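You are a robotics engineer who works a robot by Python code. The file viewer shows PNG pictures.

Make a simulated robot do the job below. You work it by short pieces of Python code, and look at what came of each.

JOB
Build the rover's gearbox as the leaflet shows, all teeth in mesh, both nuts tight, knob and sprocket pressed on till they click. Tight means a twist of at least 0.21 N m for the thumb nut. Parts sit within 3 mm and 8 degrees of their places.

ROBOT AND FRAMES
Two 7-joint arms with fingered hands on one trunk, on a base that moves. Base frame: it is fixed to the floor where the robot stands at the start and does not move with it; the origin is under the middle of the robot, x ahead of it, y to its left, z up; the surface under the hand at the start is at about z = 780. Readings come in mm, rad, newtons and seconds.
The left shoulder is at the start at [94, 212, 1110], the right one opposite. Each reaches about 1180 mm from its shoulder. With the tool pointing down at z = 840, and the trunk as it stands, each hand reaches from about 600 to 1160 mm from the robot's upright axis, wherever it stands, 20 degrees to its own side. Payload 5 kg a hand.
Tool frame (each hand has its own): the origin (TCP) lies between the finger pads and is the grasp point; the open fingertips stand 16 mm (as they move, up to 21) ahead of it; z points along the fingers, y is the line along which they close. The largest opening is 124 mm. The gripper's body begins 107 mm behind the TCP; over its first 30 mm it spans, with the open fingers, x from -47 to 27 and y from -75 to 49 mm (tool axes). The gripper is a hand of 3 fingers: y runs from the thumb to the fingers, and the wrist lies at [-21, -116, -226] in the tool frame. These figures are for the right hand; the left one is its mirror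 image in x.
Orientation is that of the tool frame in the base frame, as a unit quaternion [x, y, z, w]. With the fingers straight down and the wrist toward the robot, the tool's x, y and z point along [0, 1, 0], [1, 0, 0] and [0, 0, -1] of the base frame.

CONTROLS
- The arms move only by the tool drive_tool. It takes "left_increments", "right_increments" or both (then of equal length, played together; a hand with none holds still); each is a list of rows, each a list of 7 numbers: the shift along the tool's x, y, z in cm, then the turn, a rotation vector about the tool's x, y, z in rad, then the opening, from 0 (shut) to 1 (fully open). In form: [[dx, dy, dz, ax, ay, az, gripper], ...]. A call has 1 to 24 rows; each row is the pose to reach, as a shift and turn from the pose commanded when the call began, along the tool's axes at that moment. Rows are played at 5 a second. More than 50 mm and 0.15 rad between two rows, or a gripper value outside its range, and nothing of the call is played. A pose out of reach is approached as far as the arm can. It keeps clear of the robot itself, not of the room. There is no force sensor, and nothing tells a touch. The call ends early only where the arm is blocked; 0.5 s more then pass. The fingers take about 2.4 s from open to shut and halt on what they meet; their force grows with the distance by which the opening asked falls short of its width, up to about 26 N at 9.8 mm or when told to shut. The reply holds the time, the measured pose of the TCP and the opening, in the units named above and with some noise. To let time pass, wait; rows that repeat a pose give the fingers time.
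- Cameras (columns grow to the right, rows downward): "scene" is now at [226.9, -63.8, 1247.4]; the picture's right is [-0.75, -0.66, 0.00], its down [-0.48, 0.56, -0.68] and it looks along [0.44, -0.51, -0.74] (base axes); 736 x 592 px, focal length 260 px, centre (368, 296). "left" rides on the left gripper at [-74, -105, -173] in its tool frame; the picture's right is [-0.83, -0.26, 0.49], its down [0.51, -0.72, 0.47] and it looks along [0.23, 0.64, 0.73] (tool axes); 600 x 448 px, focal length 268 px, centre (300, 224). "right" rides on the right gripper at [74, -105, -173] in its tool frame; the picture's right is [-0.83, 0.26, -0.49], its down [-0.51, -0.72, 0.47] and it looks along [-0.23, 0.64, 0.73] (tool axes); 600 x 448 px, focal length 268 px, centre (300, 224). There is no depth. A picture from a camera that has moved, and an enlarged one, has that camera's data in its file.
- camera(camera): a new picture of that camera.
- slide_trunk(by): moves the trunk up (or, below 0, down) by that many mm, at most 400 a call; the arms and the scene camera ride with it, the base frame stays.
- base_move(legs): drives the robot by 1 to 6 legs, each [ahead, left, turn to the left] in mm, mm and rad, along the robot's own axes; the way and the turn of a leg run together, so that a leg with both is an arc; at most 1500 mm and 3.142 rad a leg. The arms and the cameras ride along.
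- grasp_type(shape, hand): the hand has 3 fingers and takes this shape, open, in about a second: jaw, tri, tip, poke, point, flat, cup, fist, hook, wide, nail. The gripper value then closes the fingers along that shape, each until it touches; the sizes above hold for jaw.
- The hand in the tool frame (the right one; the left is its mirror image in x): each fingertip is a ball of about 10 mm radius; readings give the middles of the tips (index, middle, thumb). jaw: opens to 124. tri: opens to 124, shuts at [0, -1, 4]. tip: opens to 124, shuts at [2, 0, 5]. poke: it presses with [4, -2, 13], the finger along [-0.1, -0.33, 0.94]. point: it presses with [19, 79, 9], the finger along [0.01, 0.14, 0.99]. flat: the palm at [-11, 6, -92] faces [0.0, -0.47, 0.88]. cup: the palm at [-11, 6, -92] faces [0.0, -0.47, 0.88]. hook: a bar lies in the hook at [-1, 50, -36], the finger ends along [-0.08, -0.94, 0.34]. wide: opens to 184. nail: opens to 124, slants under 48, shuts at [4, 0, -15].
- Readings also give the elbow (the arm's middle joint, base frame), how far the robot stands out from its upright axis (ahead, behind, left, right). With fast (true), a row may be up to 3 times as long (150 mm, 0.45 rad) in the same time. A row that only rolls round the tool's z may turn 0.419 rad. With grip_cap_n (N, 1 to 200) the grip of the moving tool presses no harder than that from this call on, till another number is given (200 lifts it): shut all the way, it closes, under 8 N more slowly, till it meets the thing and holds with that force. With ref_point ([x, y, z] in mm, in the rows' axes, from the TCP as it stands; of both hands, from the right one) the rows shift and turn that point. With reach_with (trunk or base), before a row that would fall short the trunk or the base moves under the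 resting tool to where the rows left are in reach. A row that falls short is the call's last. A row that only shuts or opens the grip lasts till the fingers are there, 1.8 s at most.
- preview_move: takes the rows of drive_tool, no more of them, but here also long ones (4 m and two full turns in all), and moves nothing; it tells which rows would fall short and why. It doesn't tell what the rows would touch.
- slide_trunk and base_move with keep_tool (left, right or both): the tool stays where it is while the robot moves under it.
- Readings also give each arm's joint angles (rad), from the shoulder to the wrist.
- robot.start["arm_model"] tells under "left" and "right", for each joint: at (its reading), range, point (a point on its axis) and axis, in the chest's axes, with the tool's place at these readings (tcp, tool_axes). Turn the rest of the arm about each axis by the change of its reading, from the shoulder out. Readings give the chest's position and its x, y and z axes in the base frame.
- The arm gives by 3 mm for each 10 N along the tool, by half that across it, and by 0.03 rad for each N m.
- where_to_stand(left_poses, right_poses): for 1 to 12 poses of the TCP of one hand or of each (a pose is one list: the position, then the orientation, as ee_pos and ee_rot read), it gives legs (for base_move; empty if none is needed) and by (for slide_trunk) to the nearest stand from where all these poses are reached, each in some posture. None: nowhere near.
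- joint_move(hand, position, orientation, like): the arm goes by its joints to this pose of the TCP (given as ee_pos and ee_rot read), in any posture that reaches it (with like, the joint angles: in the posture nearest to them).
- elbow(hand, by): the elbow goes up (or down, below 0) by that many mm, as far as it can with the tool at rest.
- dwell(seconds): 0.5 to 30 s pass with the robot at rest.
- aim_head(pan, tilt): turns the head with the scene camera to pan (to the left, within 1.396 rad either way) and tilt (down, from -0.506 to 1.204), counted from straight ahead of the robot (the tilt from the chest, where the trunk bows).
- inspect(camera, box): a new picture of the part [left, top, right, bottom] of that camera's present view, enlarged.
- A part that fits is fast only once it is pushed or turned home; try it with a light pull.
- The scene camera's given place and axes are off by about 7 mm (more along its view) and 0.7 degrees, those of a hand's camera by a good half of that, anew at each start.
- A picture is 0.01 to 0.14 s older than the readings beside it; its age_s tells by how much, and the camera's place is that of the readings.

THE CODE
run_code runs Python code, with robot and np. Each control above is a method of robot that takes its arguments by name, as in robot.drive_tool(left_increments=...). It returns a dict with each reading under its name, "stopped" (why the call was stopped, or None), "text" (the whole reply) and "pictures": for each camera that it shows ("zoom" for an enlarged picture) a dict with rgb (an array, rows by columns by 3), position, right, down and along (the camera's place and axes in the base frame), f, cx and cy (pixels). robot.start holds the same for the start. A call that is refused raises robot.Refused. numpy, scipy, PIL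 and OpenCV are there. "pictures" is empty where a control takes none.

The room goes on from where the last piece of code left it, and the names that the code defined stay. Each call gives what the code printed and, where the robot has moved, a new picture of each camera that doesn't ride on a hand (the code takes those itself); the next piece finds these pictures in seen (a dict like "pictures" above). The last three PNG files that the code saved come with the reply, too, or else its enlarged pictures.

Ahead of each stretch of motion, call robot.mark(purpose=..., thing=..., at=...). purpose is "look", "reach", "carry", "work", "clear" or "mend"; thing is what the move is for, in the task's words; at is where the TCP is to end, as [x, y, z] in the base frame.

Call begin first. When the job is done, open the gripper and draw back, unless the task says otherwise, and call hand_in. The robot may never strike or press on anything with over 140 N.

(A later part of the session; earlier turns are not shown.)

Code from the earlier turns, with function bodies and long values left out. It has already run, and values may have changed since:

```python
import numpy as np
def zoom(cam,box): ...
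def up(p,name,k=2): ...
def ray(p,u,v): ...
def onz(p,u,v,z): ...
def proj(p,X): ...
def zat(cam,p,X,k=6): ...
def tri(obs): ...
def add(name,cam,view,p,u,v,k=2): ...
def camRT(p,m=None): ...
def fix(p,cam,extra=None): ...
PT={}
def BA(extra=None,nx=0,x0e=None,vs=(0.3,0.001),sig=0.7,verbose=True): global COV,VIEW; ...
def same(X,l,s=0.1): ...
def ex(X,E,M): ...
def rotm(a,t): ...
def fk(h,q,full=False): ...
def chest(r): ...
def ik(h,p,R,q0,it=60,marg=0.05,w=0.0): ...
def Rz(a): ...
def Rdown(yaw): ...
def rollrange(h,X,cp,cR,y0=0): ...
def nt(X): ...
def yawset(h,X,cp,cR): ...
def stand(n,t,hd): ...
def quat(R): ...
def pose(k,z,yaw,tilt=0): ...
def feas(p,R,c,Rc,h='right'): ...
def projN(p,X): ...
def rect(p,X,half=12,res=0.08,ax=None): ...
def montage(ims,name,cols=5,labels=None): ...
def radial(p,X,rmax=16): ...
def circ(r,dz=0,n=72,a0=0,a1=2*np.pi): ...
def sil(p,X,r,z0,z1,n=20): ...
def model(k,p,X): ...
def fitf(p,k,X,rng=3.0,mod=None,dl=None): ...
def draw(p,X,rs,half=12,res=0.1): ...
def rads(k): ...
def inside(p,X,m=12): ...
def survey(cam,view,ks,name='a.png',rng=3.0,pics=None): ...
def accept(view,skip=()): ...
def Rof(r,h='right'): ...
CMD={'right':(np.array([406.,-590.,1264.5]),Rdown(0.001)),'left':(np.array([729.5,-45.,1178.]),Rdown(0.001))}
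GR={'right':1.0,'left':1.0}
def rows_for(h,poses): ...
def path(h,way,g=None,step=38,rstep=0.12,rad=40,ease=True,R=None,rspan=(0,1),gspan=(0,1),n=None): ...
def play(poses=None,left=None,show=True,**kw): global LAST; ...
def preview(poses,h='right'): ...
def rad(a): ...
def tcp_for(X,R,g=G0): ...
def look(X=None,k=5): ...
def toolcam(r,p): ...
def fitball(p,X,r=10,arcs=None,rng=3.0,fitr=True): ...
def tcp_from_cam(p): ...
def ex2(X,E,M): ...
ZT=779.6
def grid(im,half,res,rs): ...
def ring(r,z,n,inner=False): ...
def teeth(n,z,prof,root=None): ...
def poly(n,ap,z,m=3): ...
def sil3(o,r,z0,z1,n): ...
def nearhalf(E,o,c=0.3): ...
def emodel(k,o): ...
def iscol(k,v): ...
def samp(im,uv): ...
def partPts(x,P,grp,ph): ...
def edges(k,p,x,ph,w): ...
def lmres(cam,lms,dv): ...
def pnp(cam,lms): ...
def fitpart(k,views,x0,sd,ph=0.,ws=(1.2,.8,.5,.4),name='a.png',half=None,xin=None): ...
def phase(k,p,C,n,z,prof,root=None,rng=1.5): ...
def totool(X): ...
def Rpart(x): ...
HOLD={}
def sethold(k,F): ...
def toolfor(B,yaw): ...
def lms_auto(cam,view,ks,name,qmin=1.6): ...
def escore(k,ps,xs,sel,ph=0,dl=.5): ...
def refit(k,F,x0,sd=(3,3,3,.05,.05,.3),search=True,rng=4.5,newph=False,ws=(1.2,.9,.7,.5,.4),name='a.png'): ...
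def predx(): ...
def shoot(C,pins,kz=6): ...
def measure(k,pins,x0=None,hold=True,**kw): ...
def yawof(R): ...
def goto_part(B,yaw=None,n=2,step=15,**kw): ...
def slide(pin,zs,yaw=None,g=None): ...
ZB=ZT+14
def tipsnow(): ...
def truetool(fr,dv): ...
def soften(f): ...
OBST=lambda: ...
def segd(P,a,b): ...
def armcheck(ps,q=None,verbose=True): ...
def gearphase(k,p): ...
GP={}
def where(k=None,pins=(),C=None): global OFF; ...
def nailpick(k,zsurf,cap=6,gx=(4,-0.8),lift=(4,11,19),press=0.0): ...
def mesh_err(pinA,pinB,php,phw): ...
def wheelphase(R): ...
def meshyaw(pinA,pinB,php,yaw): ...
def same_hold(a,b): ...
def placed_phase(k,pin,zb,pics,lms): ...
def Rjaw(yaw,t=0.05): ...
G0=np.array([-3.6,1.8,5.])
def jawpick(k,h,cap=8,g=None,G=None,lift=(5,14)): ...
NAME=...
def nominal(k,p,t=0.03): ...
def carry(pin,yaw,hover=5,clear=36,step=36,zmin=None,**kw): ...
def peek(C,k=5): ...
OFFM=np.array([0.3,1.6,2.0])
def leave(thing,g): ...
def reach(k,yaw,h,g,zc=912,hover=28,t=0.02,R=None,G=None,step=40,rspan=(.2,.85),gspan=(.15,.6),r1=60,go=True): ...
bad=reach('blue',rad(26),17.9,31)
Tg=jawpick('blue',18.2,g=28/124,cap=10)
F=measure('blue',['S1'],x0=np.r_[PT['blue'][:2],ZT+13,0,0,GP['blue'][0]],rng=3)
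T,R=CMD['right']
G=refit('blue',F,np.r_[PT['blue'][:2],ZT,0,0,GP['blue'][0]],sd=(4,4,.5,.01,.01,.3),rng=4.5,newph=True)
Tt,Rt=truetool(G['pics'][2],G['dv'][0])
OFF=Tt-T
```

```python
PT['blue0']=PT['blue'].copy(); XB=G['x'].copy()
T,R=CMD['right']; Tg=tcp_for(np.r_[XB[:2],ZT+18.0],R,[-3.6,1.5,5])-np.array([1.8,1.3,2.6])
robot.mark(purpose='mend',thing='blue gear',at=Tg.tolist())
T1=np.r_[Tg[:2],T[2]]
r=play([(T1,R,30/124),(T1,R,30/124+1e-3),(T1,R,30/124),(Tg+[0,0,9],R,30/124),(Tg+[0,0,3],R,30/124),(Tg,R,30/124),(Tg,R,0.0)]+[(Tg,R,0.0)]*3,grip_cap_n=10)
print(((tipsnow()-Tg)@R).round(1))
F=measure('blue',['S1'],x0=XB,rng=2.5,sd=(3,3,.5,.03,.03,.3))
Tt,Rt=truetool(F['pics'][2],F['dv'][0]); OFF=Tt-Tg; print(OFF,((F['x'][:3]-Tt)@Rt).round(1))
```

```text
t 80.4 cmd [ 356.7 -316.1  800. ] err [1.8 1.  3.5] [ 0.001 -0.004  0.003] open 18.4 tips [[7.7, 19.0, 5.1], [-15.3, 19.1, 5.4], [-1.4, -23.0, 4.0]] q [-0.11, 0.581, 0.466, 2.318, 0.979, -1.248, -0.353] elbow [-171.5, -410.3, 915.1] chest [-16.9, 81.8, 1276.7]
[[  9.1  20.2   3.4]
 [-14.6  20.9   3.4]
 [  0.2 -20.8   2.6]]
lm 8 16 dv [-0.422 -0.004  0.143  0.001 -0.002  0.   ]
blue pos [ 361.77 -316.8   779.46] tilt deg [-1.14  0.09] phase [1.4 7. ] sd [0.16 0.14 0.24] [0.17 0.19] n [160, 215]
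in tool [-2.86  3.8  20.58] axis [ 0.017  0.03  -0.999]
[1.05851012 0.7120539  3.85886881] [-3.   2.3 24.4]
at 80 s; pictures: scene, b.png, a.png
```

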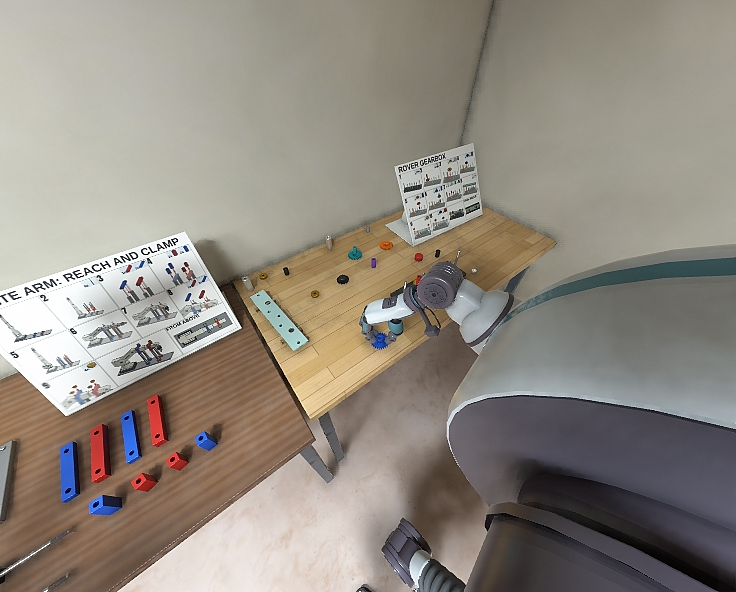

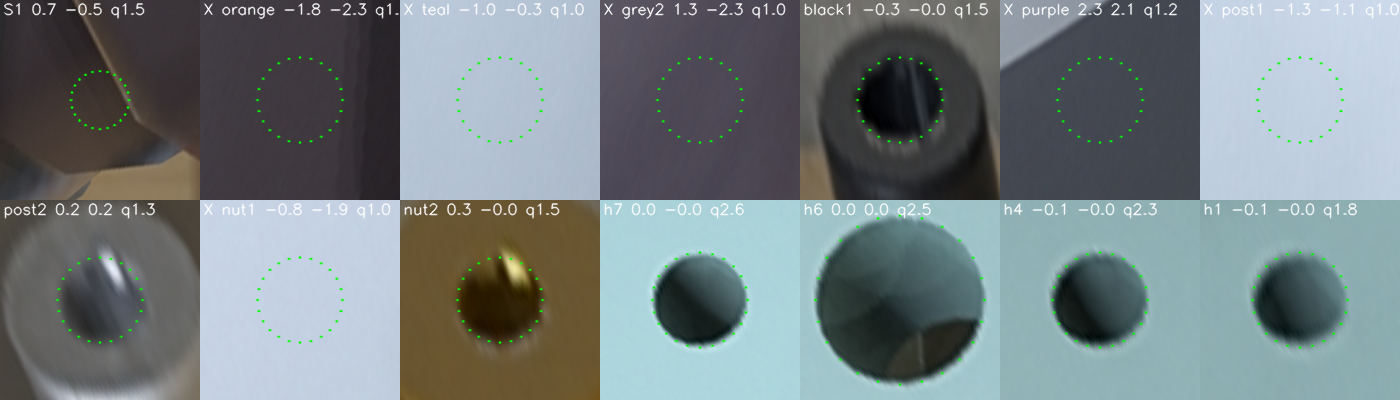

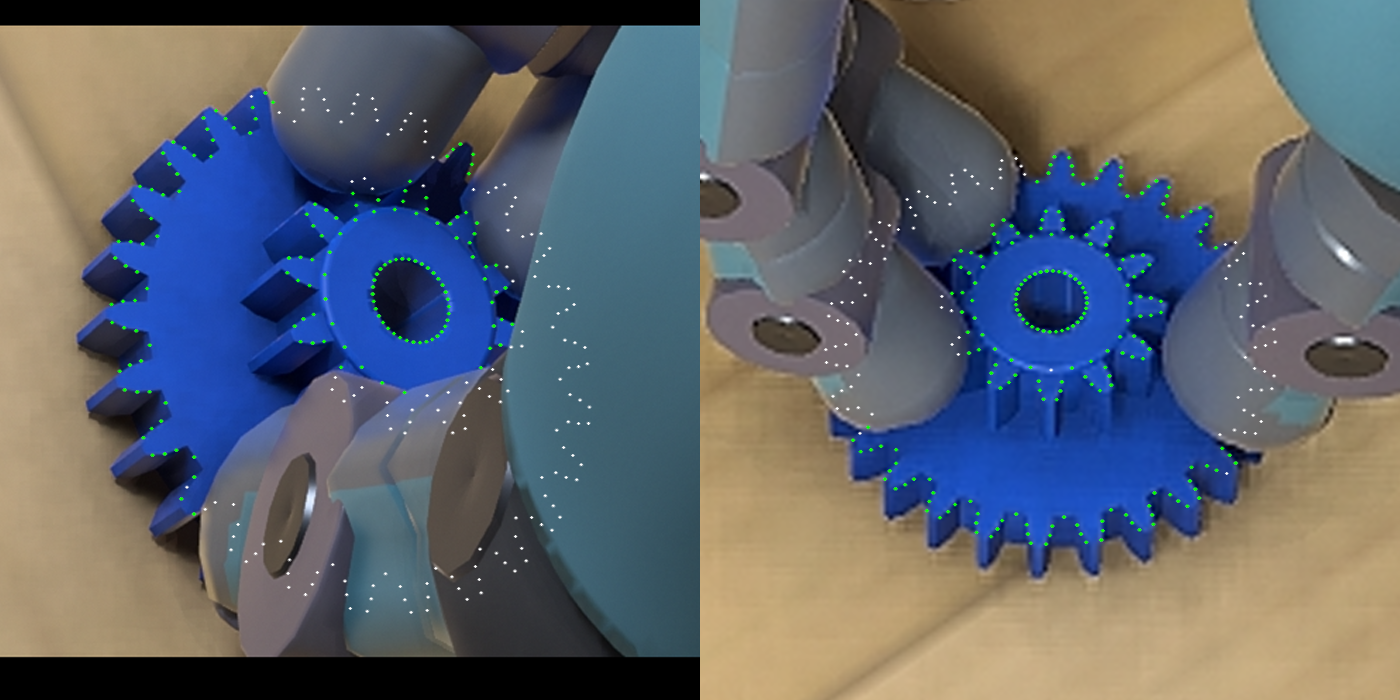

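```python
T,R=CMD['right']
robot.mark(purpose='carry',thing='blue gear',at=np.r_[PT['A3'][:2],835].tolist())
r=play([(T+[0,0,z],R,0.0) for z in (1,1.5,2,2.5,3.2,4.5,7)])
HOLD['p']+=[0,0,3]
F=measure('blue',[],rng=3)
Tt,Rt=truetool(F['pics'][2],F['dv'][0]); OFF=Tt-CMD['right'][0]; print(OFF,((F['x'][:3]-Tt)@Rt).round(1))
```

```text
t 82.3 cmd [ 356.7 -316.1  807. ] err [1.  2.9 0.9] [-0.001 -0.003  0.004] open 18.4 tips [[8.3, 12.9, 3.9], [-16.2, 17.9, 5.1], [-0.2, -13.2, 1.5]] q [-0.105, 0.579, 0.473, 2.327, 0.983, -1.264, -0.349] elbow [-167.0, -406.2, 914.9] chest [-16.6, 81.7, 1276.8]
lm 7 15 dv [ 1.479 -0.091  0.891  0.001  0.    -0.002]
blue pos [ 361.24 -316.43  779.78] tilt deg [-0.11  0.  ] phase [7.6 7.8] sd [0.19 0.2  0.36] [0.22 0.23] n [114, 155]
in tool [-2.29  3.35 27.26] axis [ 0.002  0.021 -1.   ]
[0.16134281 1.59264727 1.97587653] [-3.6  2.4 29.2]
at 82 s; pictures: scene, b.png, a.png
```

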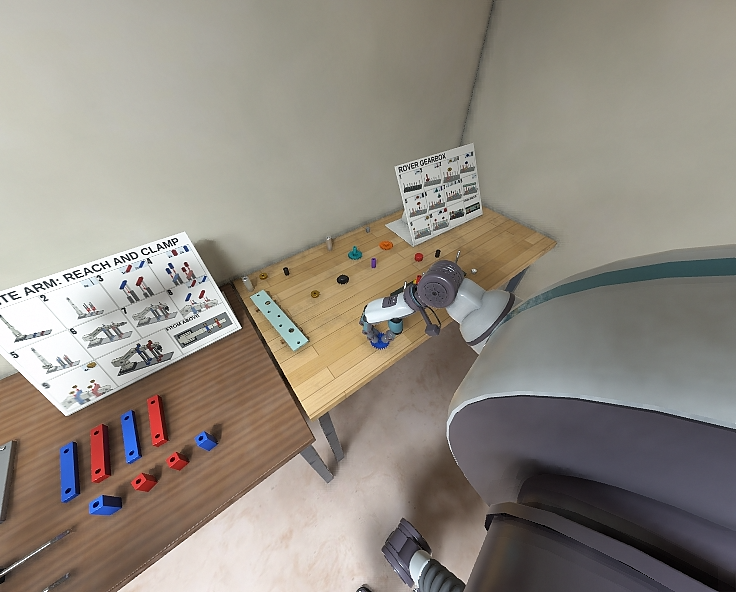

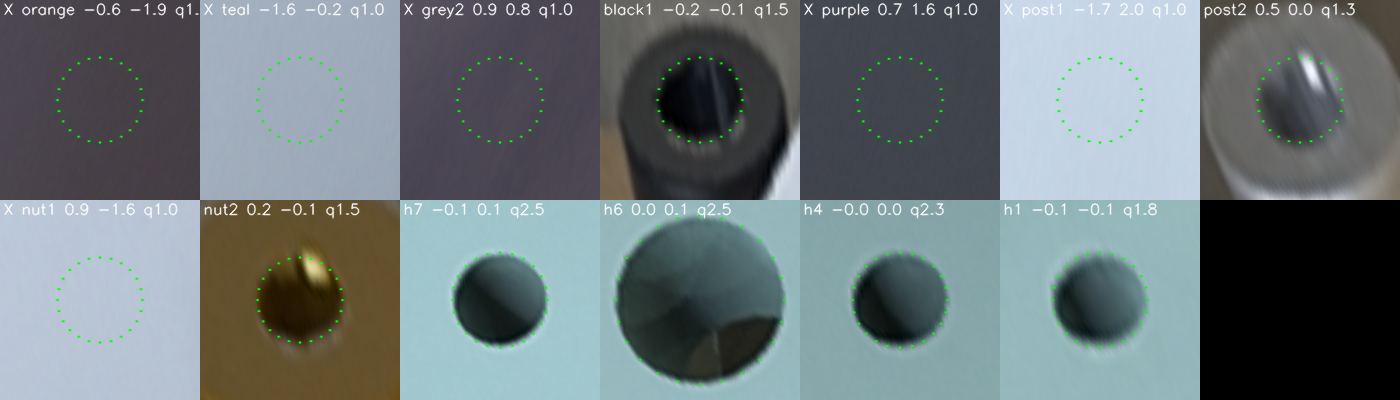

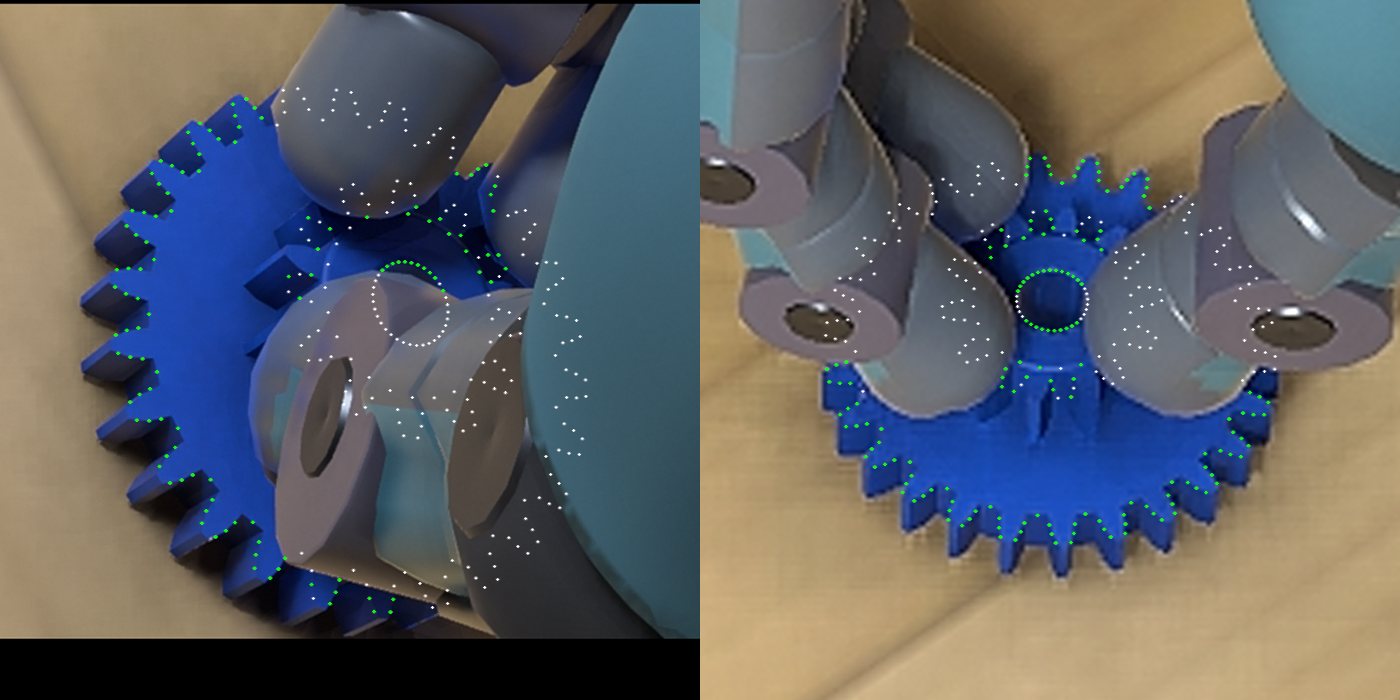

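```python
XB=F['x'].copy(); zr,zs=F['pics'][:2]
T,R=CMD['right']
robot.mark(purpose='mend',thing='blue gear',at=np.r_[XB[:2],782].tolist())
GN=np.array([3.9,-1.2,-3.8])
Rw=Rjaw(rad(26),0.04); Tw=tcp_for(np.r_[XB[:2],ZT+8],Rw,GN)-OFFM; Tw[2]=824
r=play(path('right',[T+[0,0,12],Tw],R=Rw,g=40/124,step=9,rad=5))
r=robot.grasp_type(shape='nail',hand='right'); GR['right']=1.0
G=measure('blue',['S1'],x0=XB,rng=2,sd=(3,3,.3,.005,.005,.3),hold=False); XB=G['x'].copy(); php=XB[5]+G['ph']; print(np.degrees(php))
```

```text
t 83.4 cmd [ 363.9 -320.9  824. ] err [0.7 4.2 1. ] [ 0.003 -0.003  0.002] open 36.5 tips [[7.6, 29.2, 5.0], [-15.9, 28.8, 5.3], [-0.4, -30.0, 4.2]] q [-0.093, 0.595, 0.497, 2.33, 1.019, -1.271, -0.342] elbow [-162.9, -414.6, 918.0] chest [-16.5, 81.6, 1276.8]
lm 7 16 dv [ 0.305 -0.436  0.261  0.001 -0.001 -0.001]
blue pos [ 360.79 -316.69  779.71] tilt deg [-0.09 -0.04] phase [ 6.3 23.1] sd [0.13 0.12 0.19] [0.1  0.09] n [307, 314]
29.34380375472487
at 101 s; pictures: scene, b.png, a.png
```

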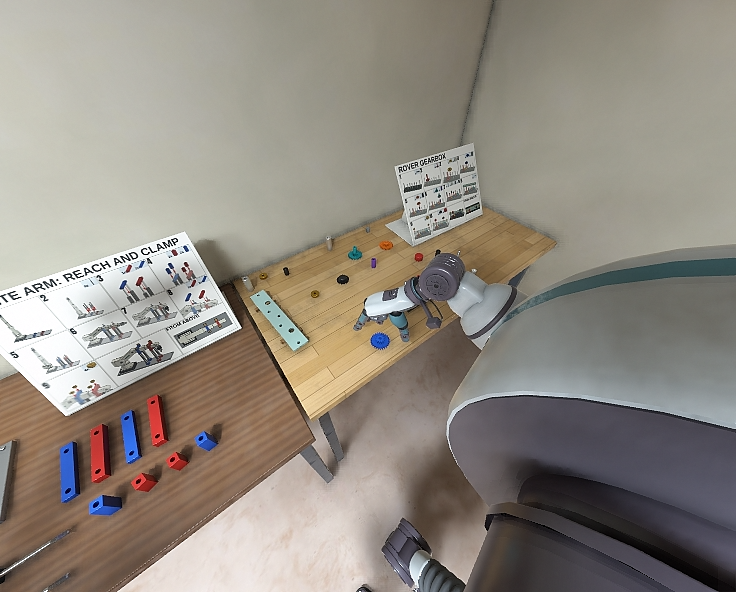

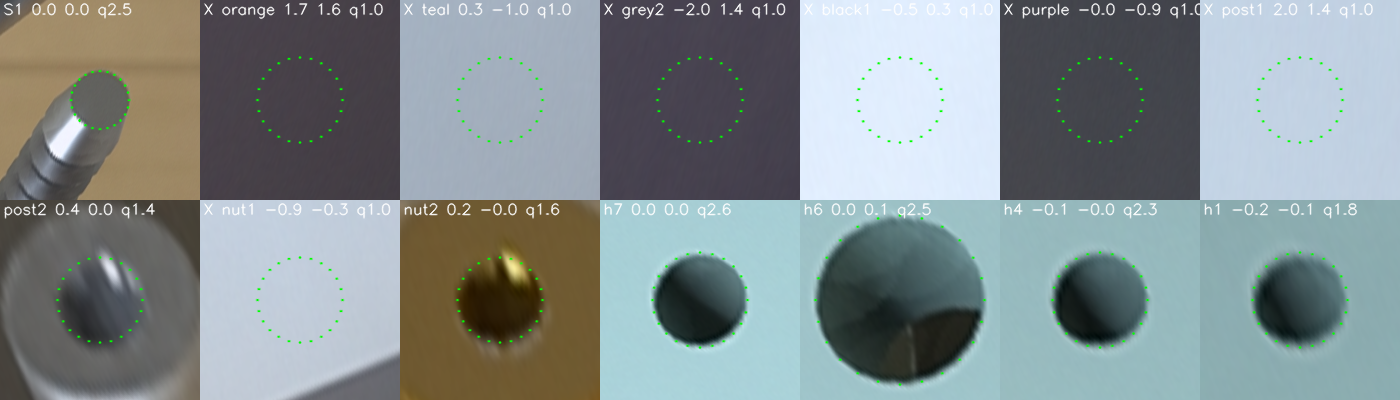

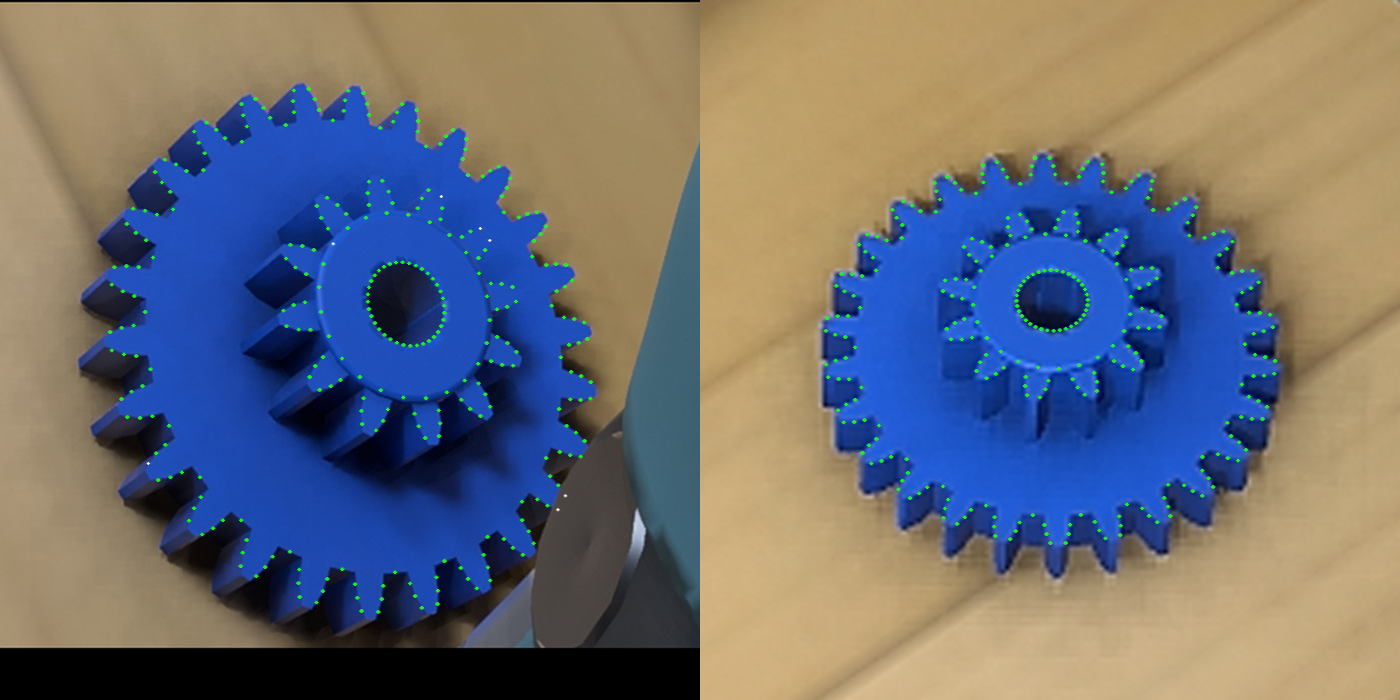

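```python
Rw=Rjaw(php-rad(15),0.04); Tg=tcp_for(np.r_[XB[:2],ZT+8],Rw,GN)-np.array([1.0,1.5,2.2])
ps=path('right',[Tg+[0,0,20]],R=Rw,g=28/124,n=8,gspan=(0,.1))+[(Tg+[0,0,z],Rw,28/124) for z in (17,13,9,6)]
preview(ps); r=play(ps)
PT['blue']=np.r_[XB[:2],PT['blue0'][2]]
Tt,Rt=where('blue',['S1'])
```

```text
every row is in reach
right fingertips at the last pose, as now bent (base frame): [[427.0, -302.0, 787.0], [359.0, -334.0, 844.0], [293.0, -338.0, 784.0]]
t 105.9 cmd [ 362.1 -321.6  787.7] err [0.9 2.9 1.5] [ 0.005 -0.004  0.005] open 28.7 tips [[3.6, 23.7, -14.8], [-13.5, -3.8, -56.2], [3.0, -24.8, -16.6]] q [-0.103, 0.487, 0.457, 2.33, 0.813, -1.222, -0.213] elbow [-179.8, -369.9, 893.4] chest [-16.5, 81.6, 1276.8]
lm 6 true-cmd [1.01 1.74 2.18] [ 0.0037 -0.0026  0.0045] part top in tool [ 3.7 -1.1 -7.9]
at 106 s; pictures: scene, b.png, a.png
```

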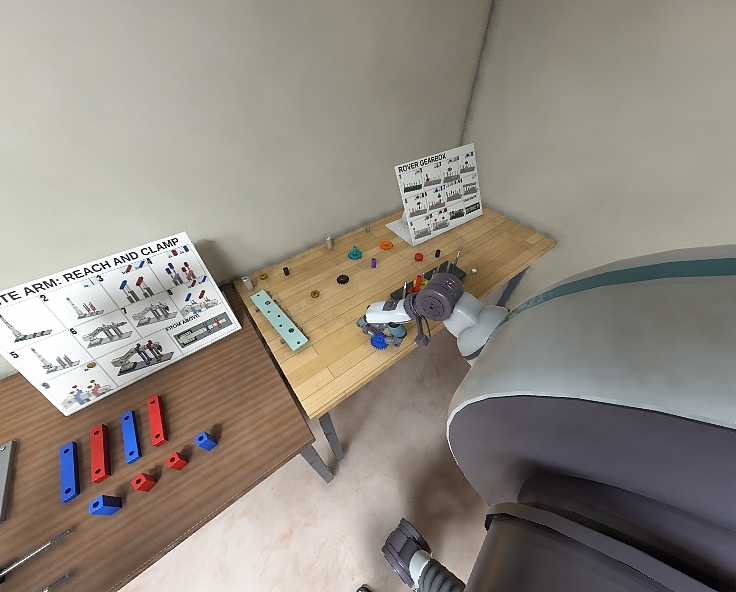

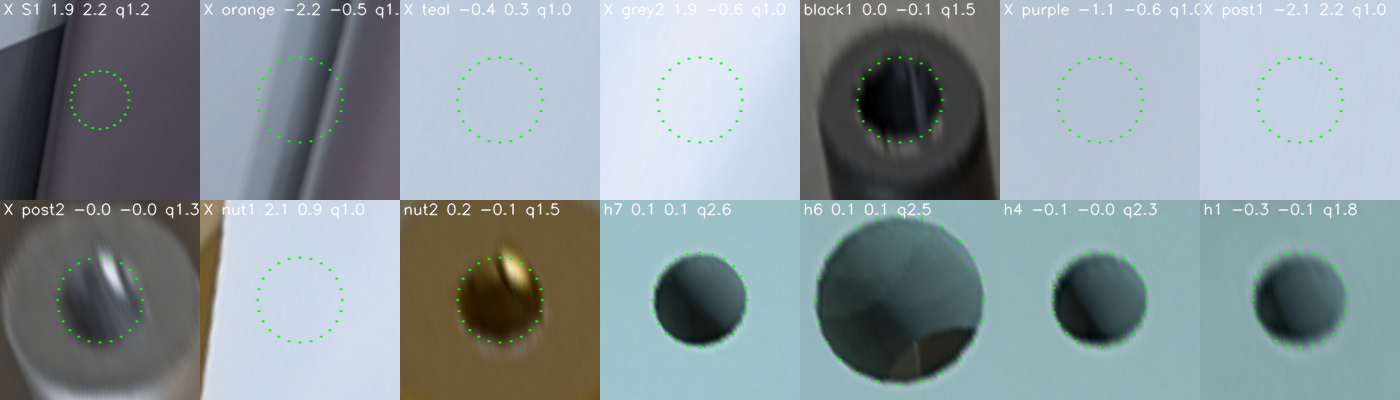

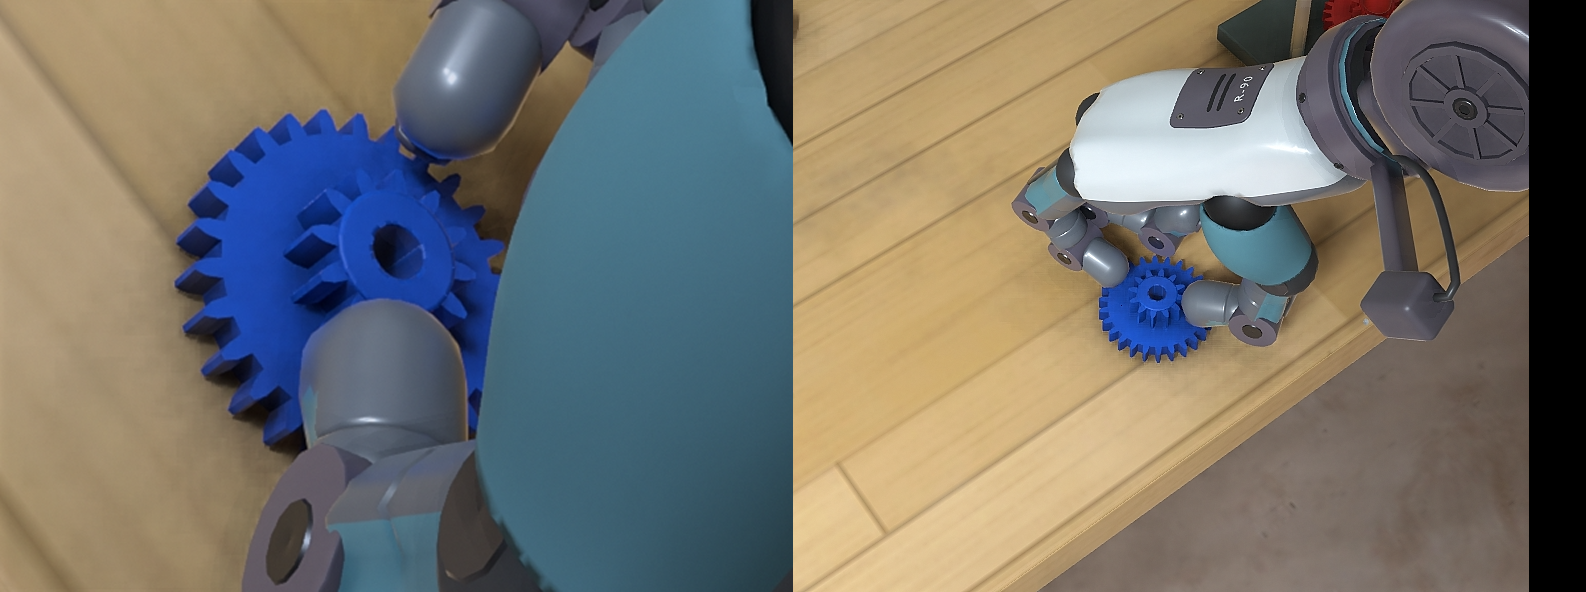

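```python
T,R=CMD['right']; Tg=T-[0,0,6.2]
r=play([(T-[0,0,3.5],R,28/124),(Tg,R,28/124),(Tg,R,0.0),(Tg,R,0.0),(Tg,R,0.0)],grip_cap_n=5)
HOLD.clear(); HOLD.update(k='blue',ph=G['ph'])
F=measure('blue',[],x0=XB,rng=2,sd=(3,3,.5,.03,.03,.3))
Tt,Rt=truetool(F['pics'][2],F['dv'][0]); OFF=Tt-CMD['right'][0]; print(OFF,((F['x'][:3]-Tt)@Rt).round(1))
```

```text
t 107.9 cmd [ 362.1 -321.6  781.5] err [1.5 2.6 1.5] [ 0.005 -0.004  0.005] open 22.9 tips [[4.2, 20.2, -14.9], [-13.3, -4.6, -63.7], [2.8, -21.9, -16.6]] q [-0.101, 0.473, 0.452, 2.32, 0.806, -1.218, -0.227] elbow [-181.5, -360.6, 890.8] chest [-16.6, 81.7, 1276.6]
lm 2 15 dv [ 0.189  1.001  0.48  -0.003  0.     0.   ]
blue pos [ 361.73 -315.98  779.64] tilt deg [ 0.12 -0.45] phase [ 8.7 -6.9] sd [0.19 0.21 0.37] [0.15 0.15] n [203, 240]
in tool [5.56 1.   1.86] axis [-0.     0.032 -0.999]
[0.79122084 1.60191951 1.73842656] [ 4.2 -0.2  3.6]
at 108 s; pictures: scene, b.png, a.png
```

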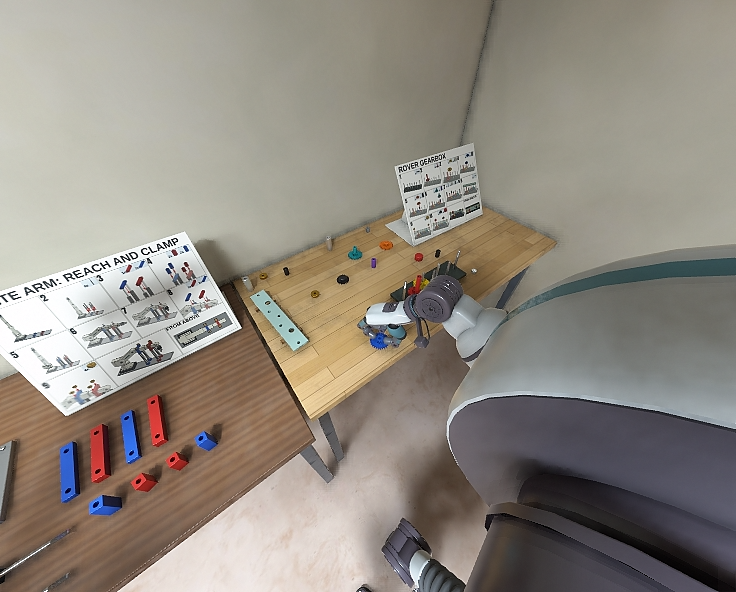

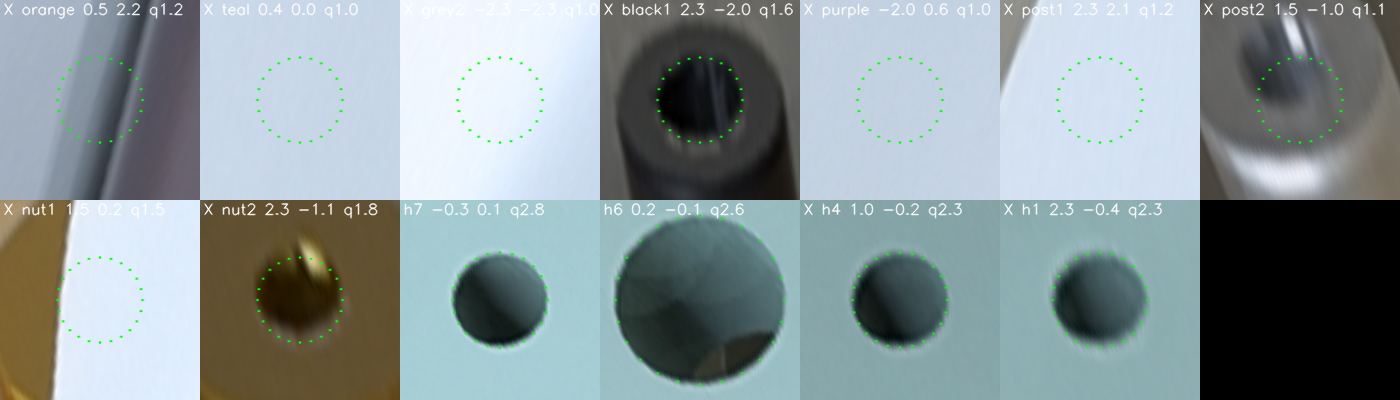

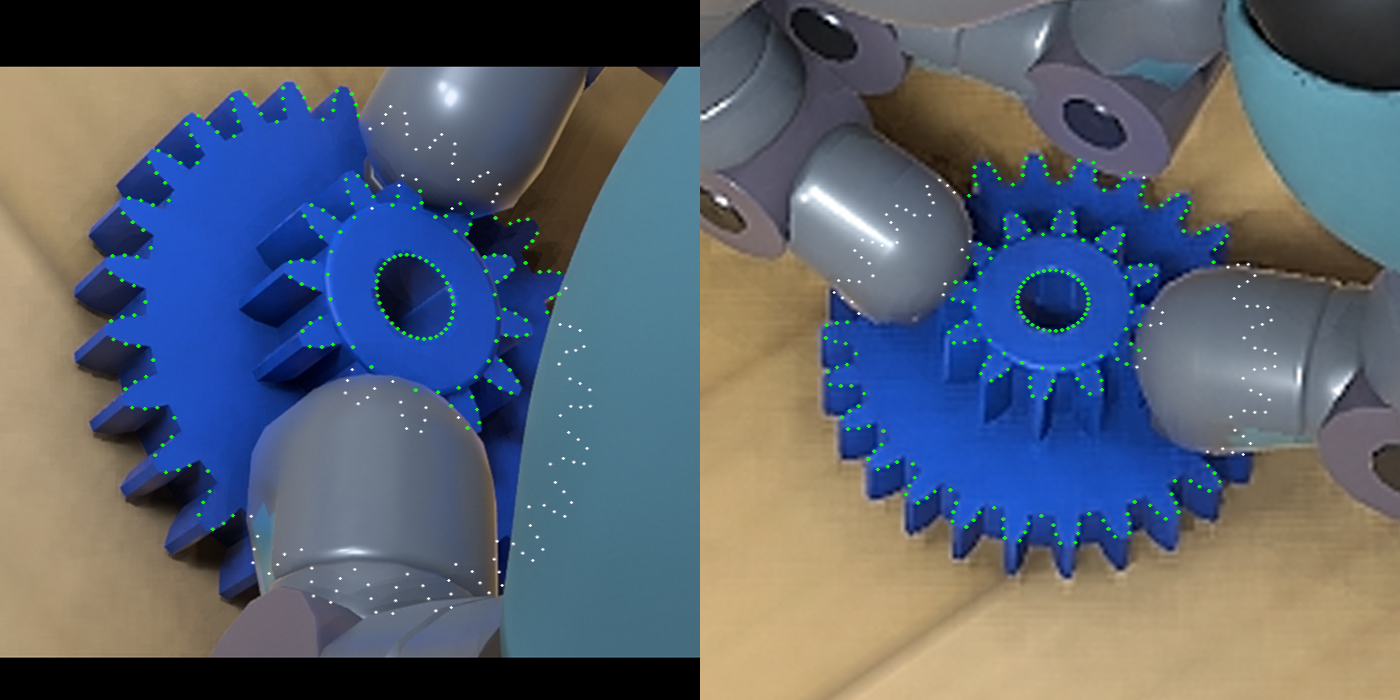

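```python
T,R=CMD['right']
robot.mark(purpose='carry',thing='blue gear',at=np.r_[PT['A3'][:2],815].tolist())
r=play([(T+[0,0,z],R,0.0) for z in (3,8,14)])
HOLD['p']+=[0,0,1.5]
F=measure('blue',[],rng=3)
Tt,Rt=truetool(F['pics'][2],F['dv'][0]); OFF=Tt-CMD['right'][0]; print(OFF,((F['x'][:3]-Tt)@Rt).round(1))
```

```text
t 108.9 cmd [ 362.1 -321.6  795.5] err [1.8 2.3 0.6] [ 0.004 -0.005  0.004] open 22.4 tips [[4.2, 20.2, -14.9], [-13.4, -4.6, -69.0], [2.8, -21.9, -16.6]] q [-0.098, 0.487, 0.468, 2.342, 0.819, -1.241, -0.208] elbow [-178.7, -371.1, 891.5] chest [-16.5, 81.6, 1276.6]
lm 7 15 dv [ 0.785  0.236  0.475 -0.     0.002 -0.001]
blue pos [ 361.68 -316.29  793.26] tilt deg [ 0.28 -1.55] phase [ 9.1 -6.9] sd [0.18 0.18 0.33] [0.14 0.14] n [199, 238]
in tool [5.27 0.86 2.22] axis [ 0.002  0.013 -1.   ]
[0.47465856 1.33849649 2.01979682] [ 4.1 -0.   4.2]
at 109 s; pictures: scene, b.png, a.png
```

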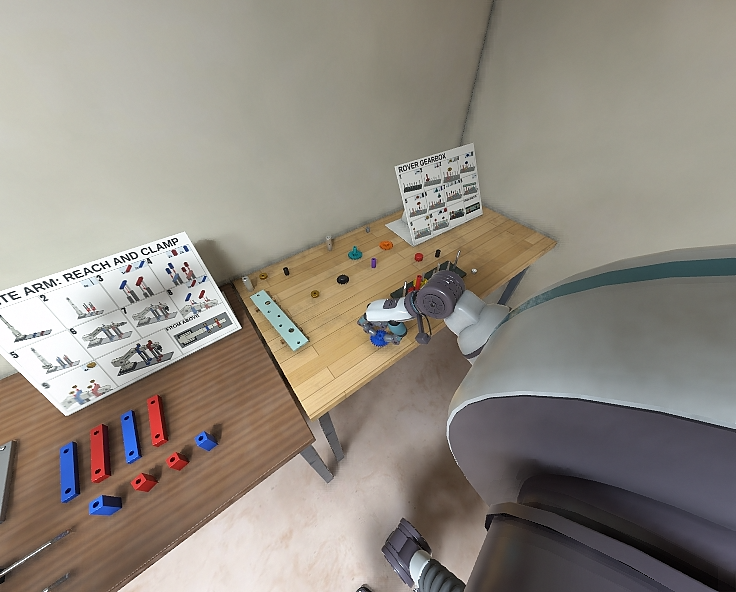

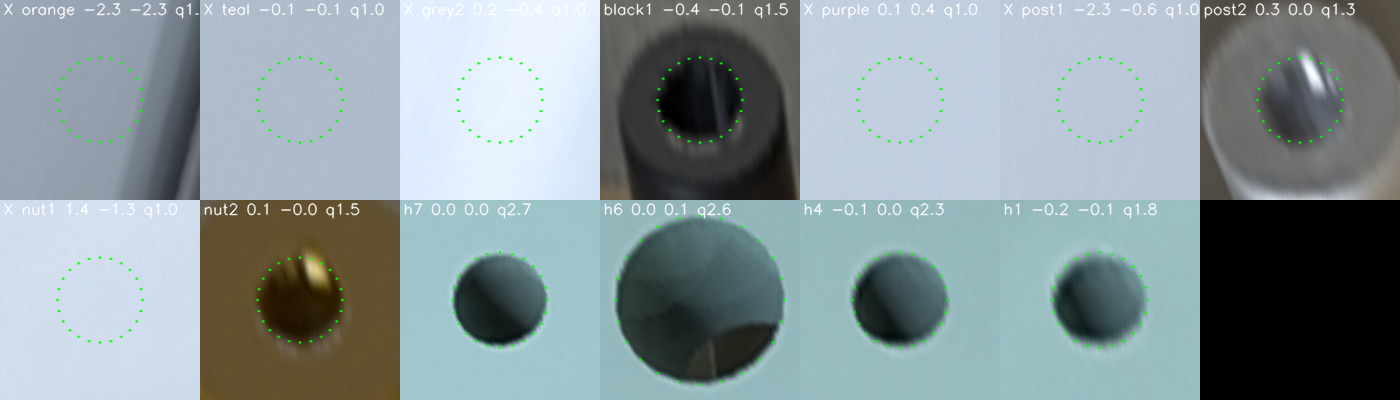

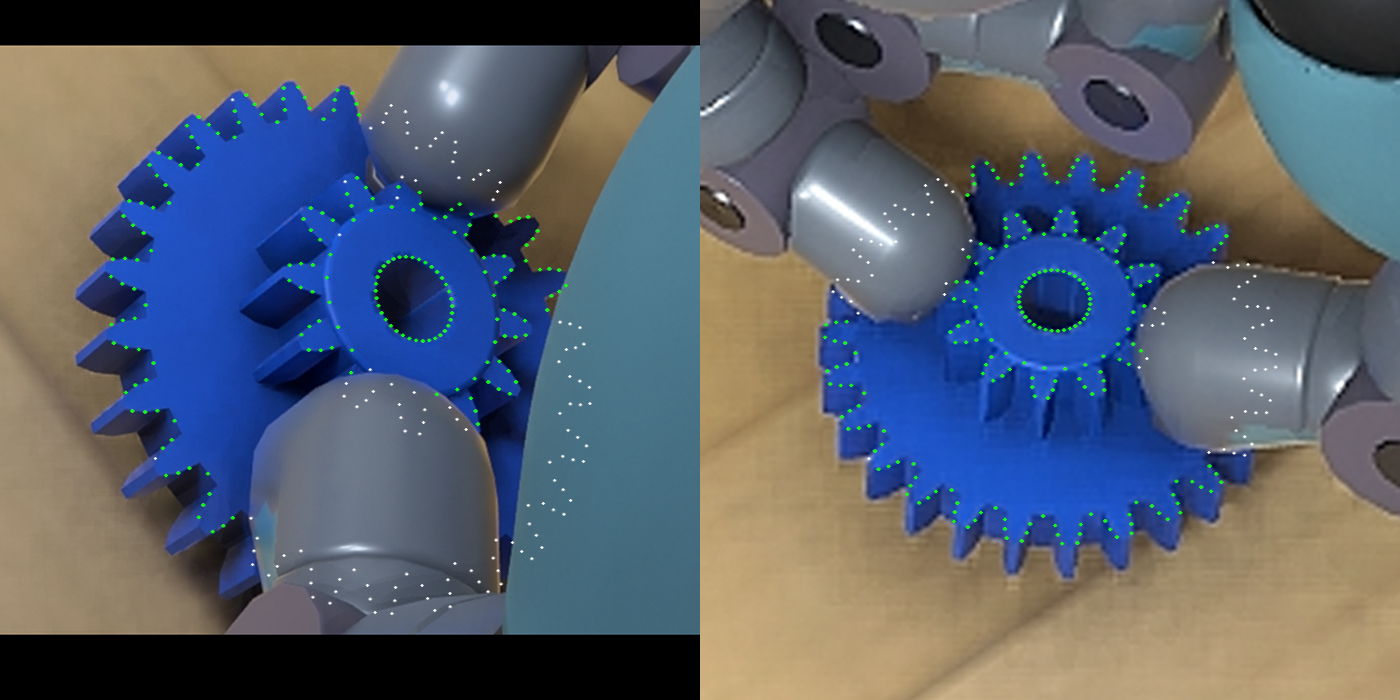

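```python
yaw=meshyaw('A2','A3',rad(16-7),rad(7)); print(np.degrees(yaw))
r=carry('A3',yaw,hover=5,clear=34,r0=60)
F=measure('blue',['S1','S2'],rng=3); print(F['x'][:3]-PT['A3'])
def lower_gear(k,pin,zb,F,name='c.png'):
    zr2=zat('right',fix(F['pics'][2],'right'),np.r_[PT[pin][:2],zb+12],5); zs=F['pics'][1]
    o=placed_phase(k,pin,zb,(zr2,zs),F['lms']); print(o)
    G=fitpart(k,[('right',zr2,F['lms'][0]),('scene',zs,F['lms'][1])],np.r_[PT[pin][:2],zb,0,0,rad(o[0][0])],[1,1,1,.01,.01,.1],ph=rad(o[0][2]-o[0][0]),ws=(.7,.5,.4),name=name)
    return G['x'][5]+G['ph']
php=lower_gear('yellow','A2',ZB+9,F); print('mesh err',np.degrees(mesh_err('A2','A3',php,F['x'][5])))
```

```text
5.841893684197077
arm clearance (68, 13) end elbow [-132. -462.  949.] q [-0.04  0.71  0.87  1.9   1.17 -1.35 -0.45]
t 112.1 cmd [ 364.3 -605.3  865.9] err [ 0.1  1.6 -0. ] [ 0.001 -0.007  0.003] open 22.1 tips [[4.2, 20.2, -14.9], [-13.4, -4.6, -69.0], [2.8, -21.9, -16.6]] q [-0.038, 0.702, 0.871, 1.908, 1.173, -1.347, -0.447] elbow [-132.0, -461.7, 949.1] chest [-16.8, 81.6, 1277.6]
lm 9 15 dv [ 1.03   0.326 -0.119  0.    -0.    -0.001]
blue pos [ 364.06 -599.63  861.57] tilt deg [0.25 0.17] phase [-0.3 -6.9] sd [0.15 0.16 0.2 ] [0.14 0.13] n [186, 217]
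in tool [5.69 0.24 4.35] axis [-0.003  0.015 -1.   ]
[-0.63411199  0.35988784  2.86962762]
[(np.float64(1.2), 7.5, np.float64(7.5), 6.4), (np.float64(1.2), 5.7, np.float64(7.5), 3.8)]
yellow pos [ 386.4  -568.    802.68] tilt deg [-0.14 -0.16] phase [1.4 6.8] sd [0.12 0.12 0.18] [0.15 0.12] n [195, 178]
mesh err -1.2715757377935455
at 112 s; pictures: scene, b.png, a.png, c.png
```

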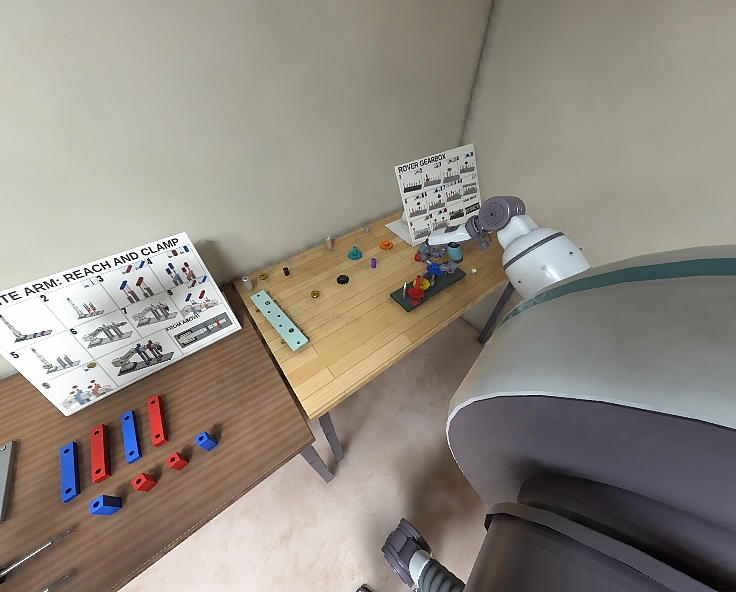

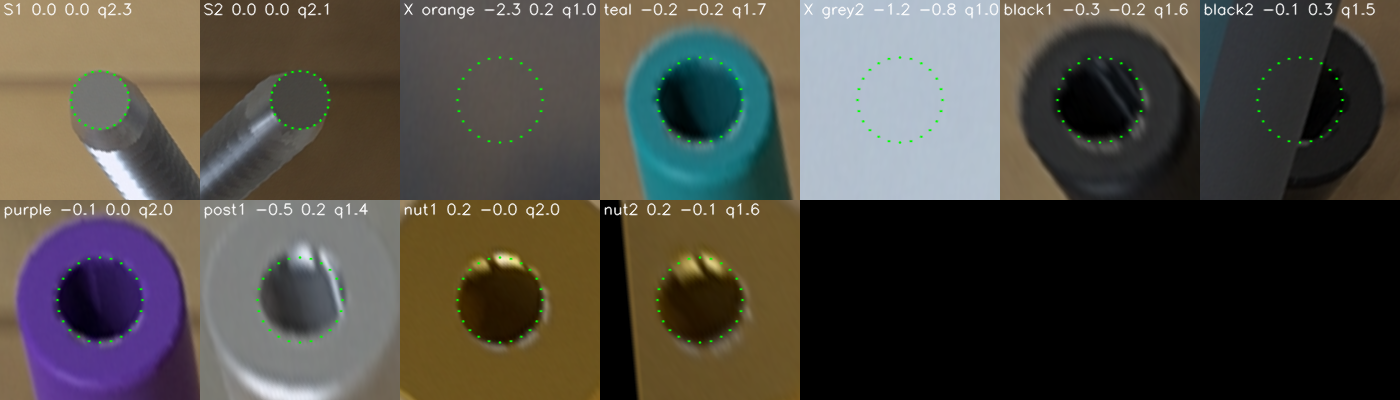

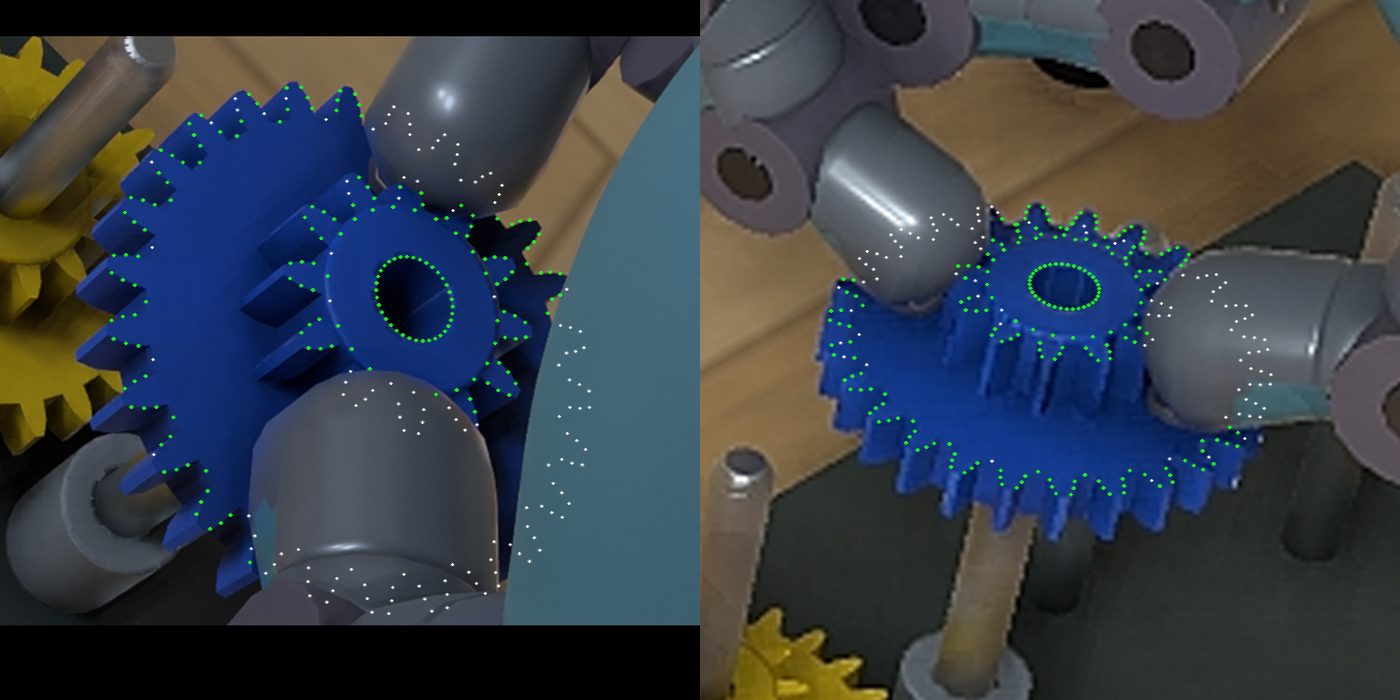

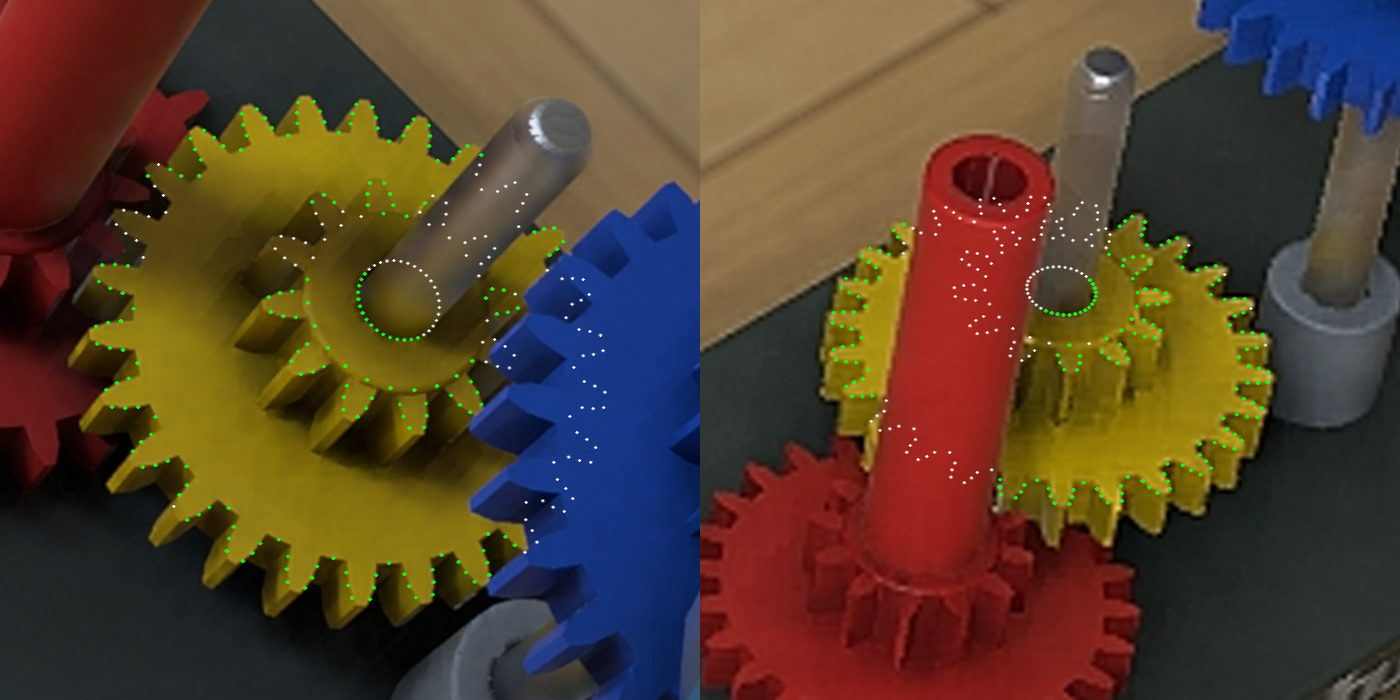

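```python
def gear_down(k,pin,prev,php,zb,pins=('S1','S2')):
    y1=meshyaw(prev,pin,php,yawof(CMD['right'][1])); z0=PT[pin][2]; p0=HOLD['p'].copy()
    play(slide(pin,z0+np.array([1.5,-1,-4,-8,-13]),yaw=y1))
    F=measure(k,list(pins),rng=2.5); e=F['x'][:3]-PT[pin]; print('on pin',e.round(2))
    if e[2]>-9 or np.hypot(*e[:2])>1.0: return F
    y1=meshyaw(prev,pin,php,y1); z=F['x'][2]; zs=list(np.linspace(z,zb+11,max(2,int(np.ceil((z-zb-11)/9))+1))[1:])+[zb+8,zb+5,zb+2.5,zb+.5]
    play(slide(pin,zs,yaw=y1))
    F=measure(k,list(pins),rng=2.5); print('height over seat',F['x'][2]-zb); peek(F['x'][:3]+[0,0,15],4); return F
F=gear_down('blue','A3','A2',php,ZB+18)
```

```text
t 113.6 cmd [ 365.1 -605.7  850.1] err [1.3 0.5 0.7] [ 0.006 -0.003 -0.005] open 22.1 tips [[4.2, 20.2, -14.9], [-13.4, -4.6, -69.0], [2.8, -21.9, -16.6]] q [-0.038, 0.695, 0.852, 1.885, 1.176, -1.328, -0.482] elbow [-133.3, -457.1, 945.5] chest [-16.8, 81.6, 1277.6]
lm 8 15 dv [ 0.157 -0.346  0.395  0.001  0.    -0.001]
blue pos [ 364.78 -599.98  847.05] tilt deg [2.09 0.57] phase [ 0.6 -6.9] sd [0.15 0.16 0.21] [0.14 0.13] n [192, 214]
in tool [5.69 0.35 3.  ] axis [-0.04   0.02  -0.999]
on pin [  0.09   0.01 -11.65]
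t 115.2 cmd [ 365.  -605.6  815.3] err [1.2 2.3 1.3] [ 0.008 -0.005 -0.003] open 21.6 tips [[4.2, 20.2, -14.9], [-13.2, -4.2, -68.1], [4.1, -22.3, -16.0]] q [-0.037, 0.658, 0.819, 1.874, 1.129, -1.271, -0.534] elbow [-138.4, -446.8, 932.0] chest [-16.1, 80.9, 1275.8]
lm 7 15 dv [ 0.867 -0.     1.082  0.001  0.001  0.   ]
blue pos [ 365.2  -599.99  812.17] tilt deg [-0.72 -1.53] phase [ 0.6 -6.8] sd [0.15 0.16 0.2 ] [0.17 0.16] n [157, 197]
in tool [5.62 0.85 2.94] axis [-0.024 -0.004 -1.   ]
height over seat 0.5722530629425364
at 115 s; pictures: scene, b.png, a.png, c.png
```

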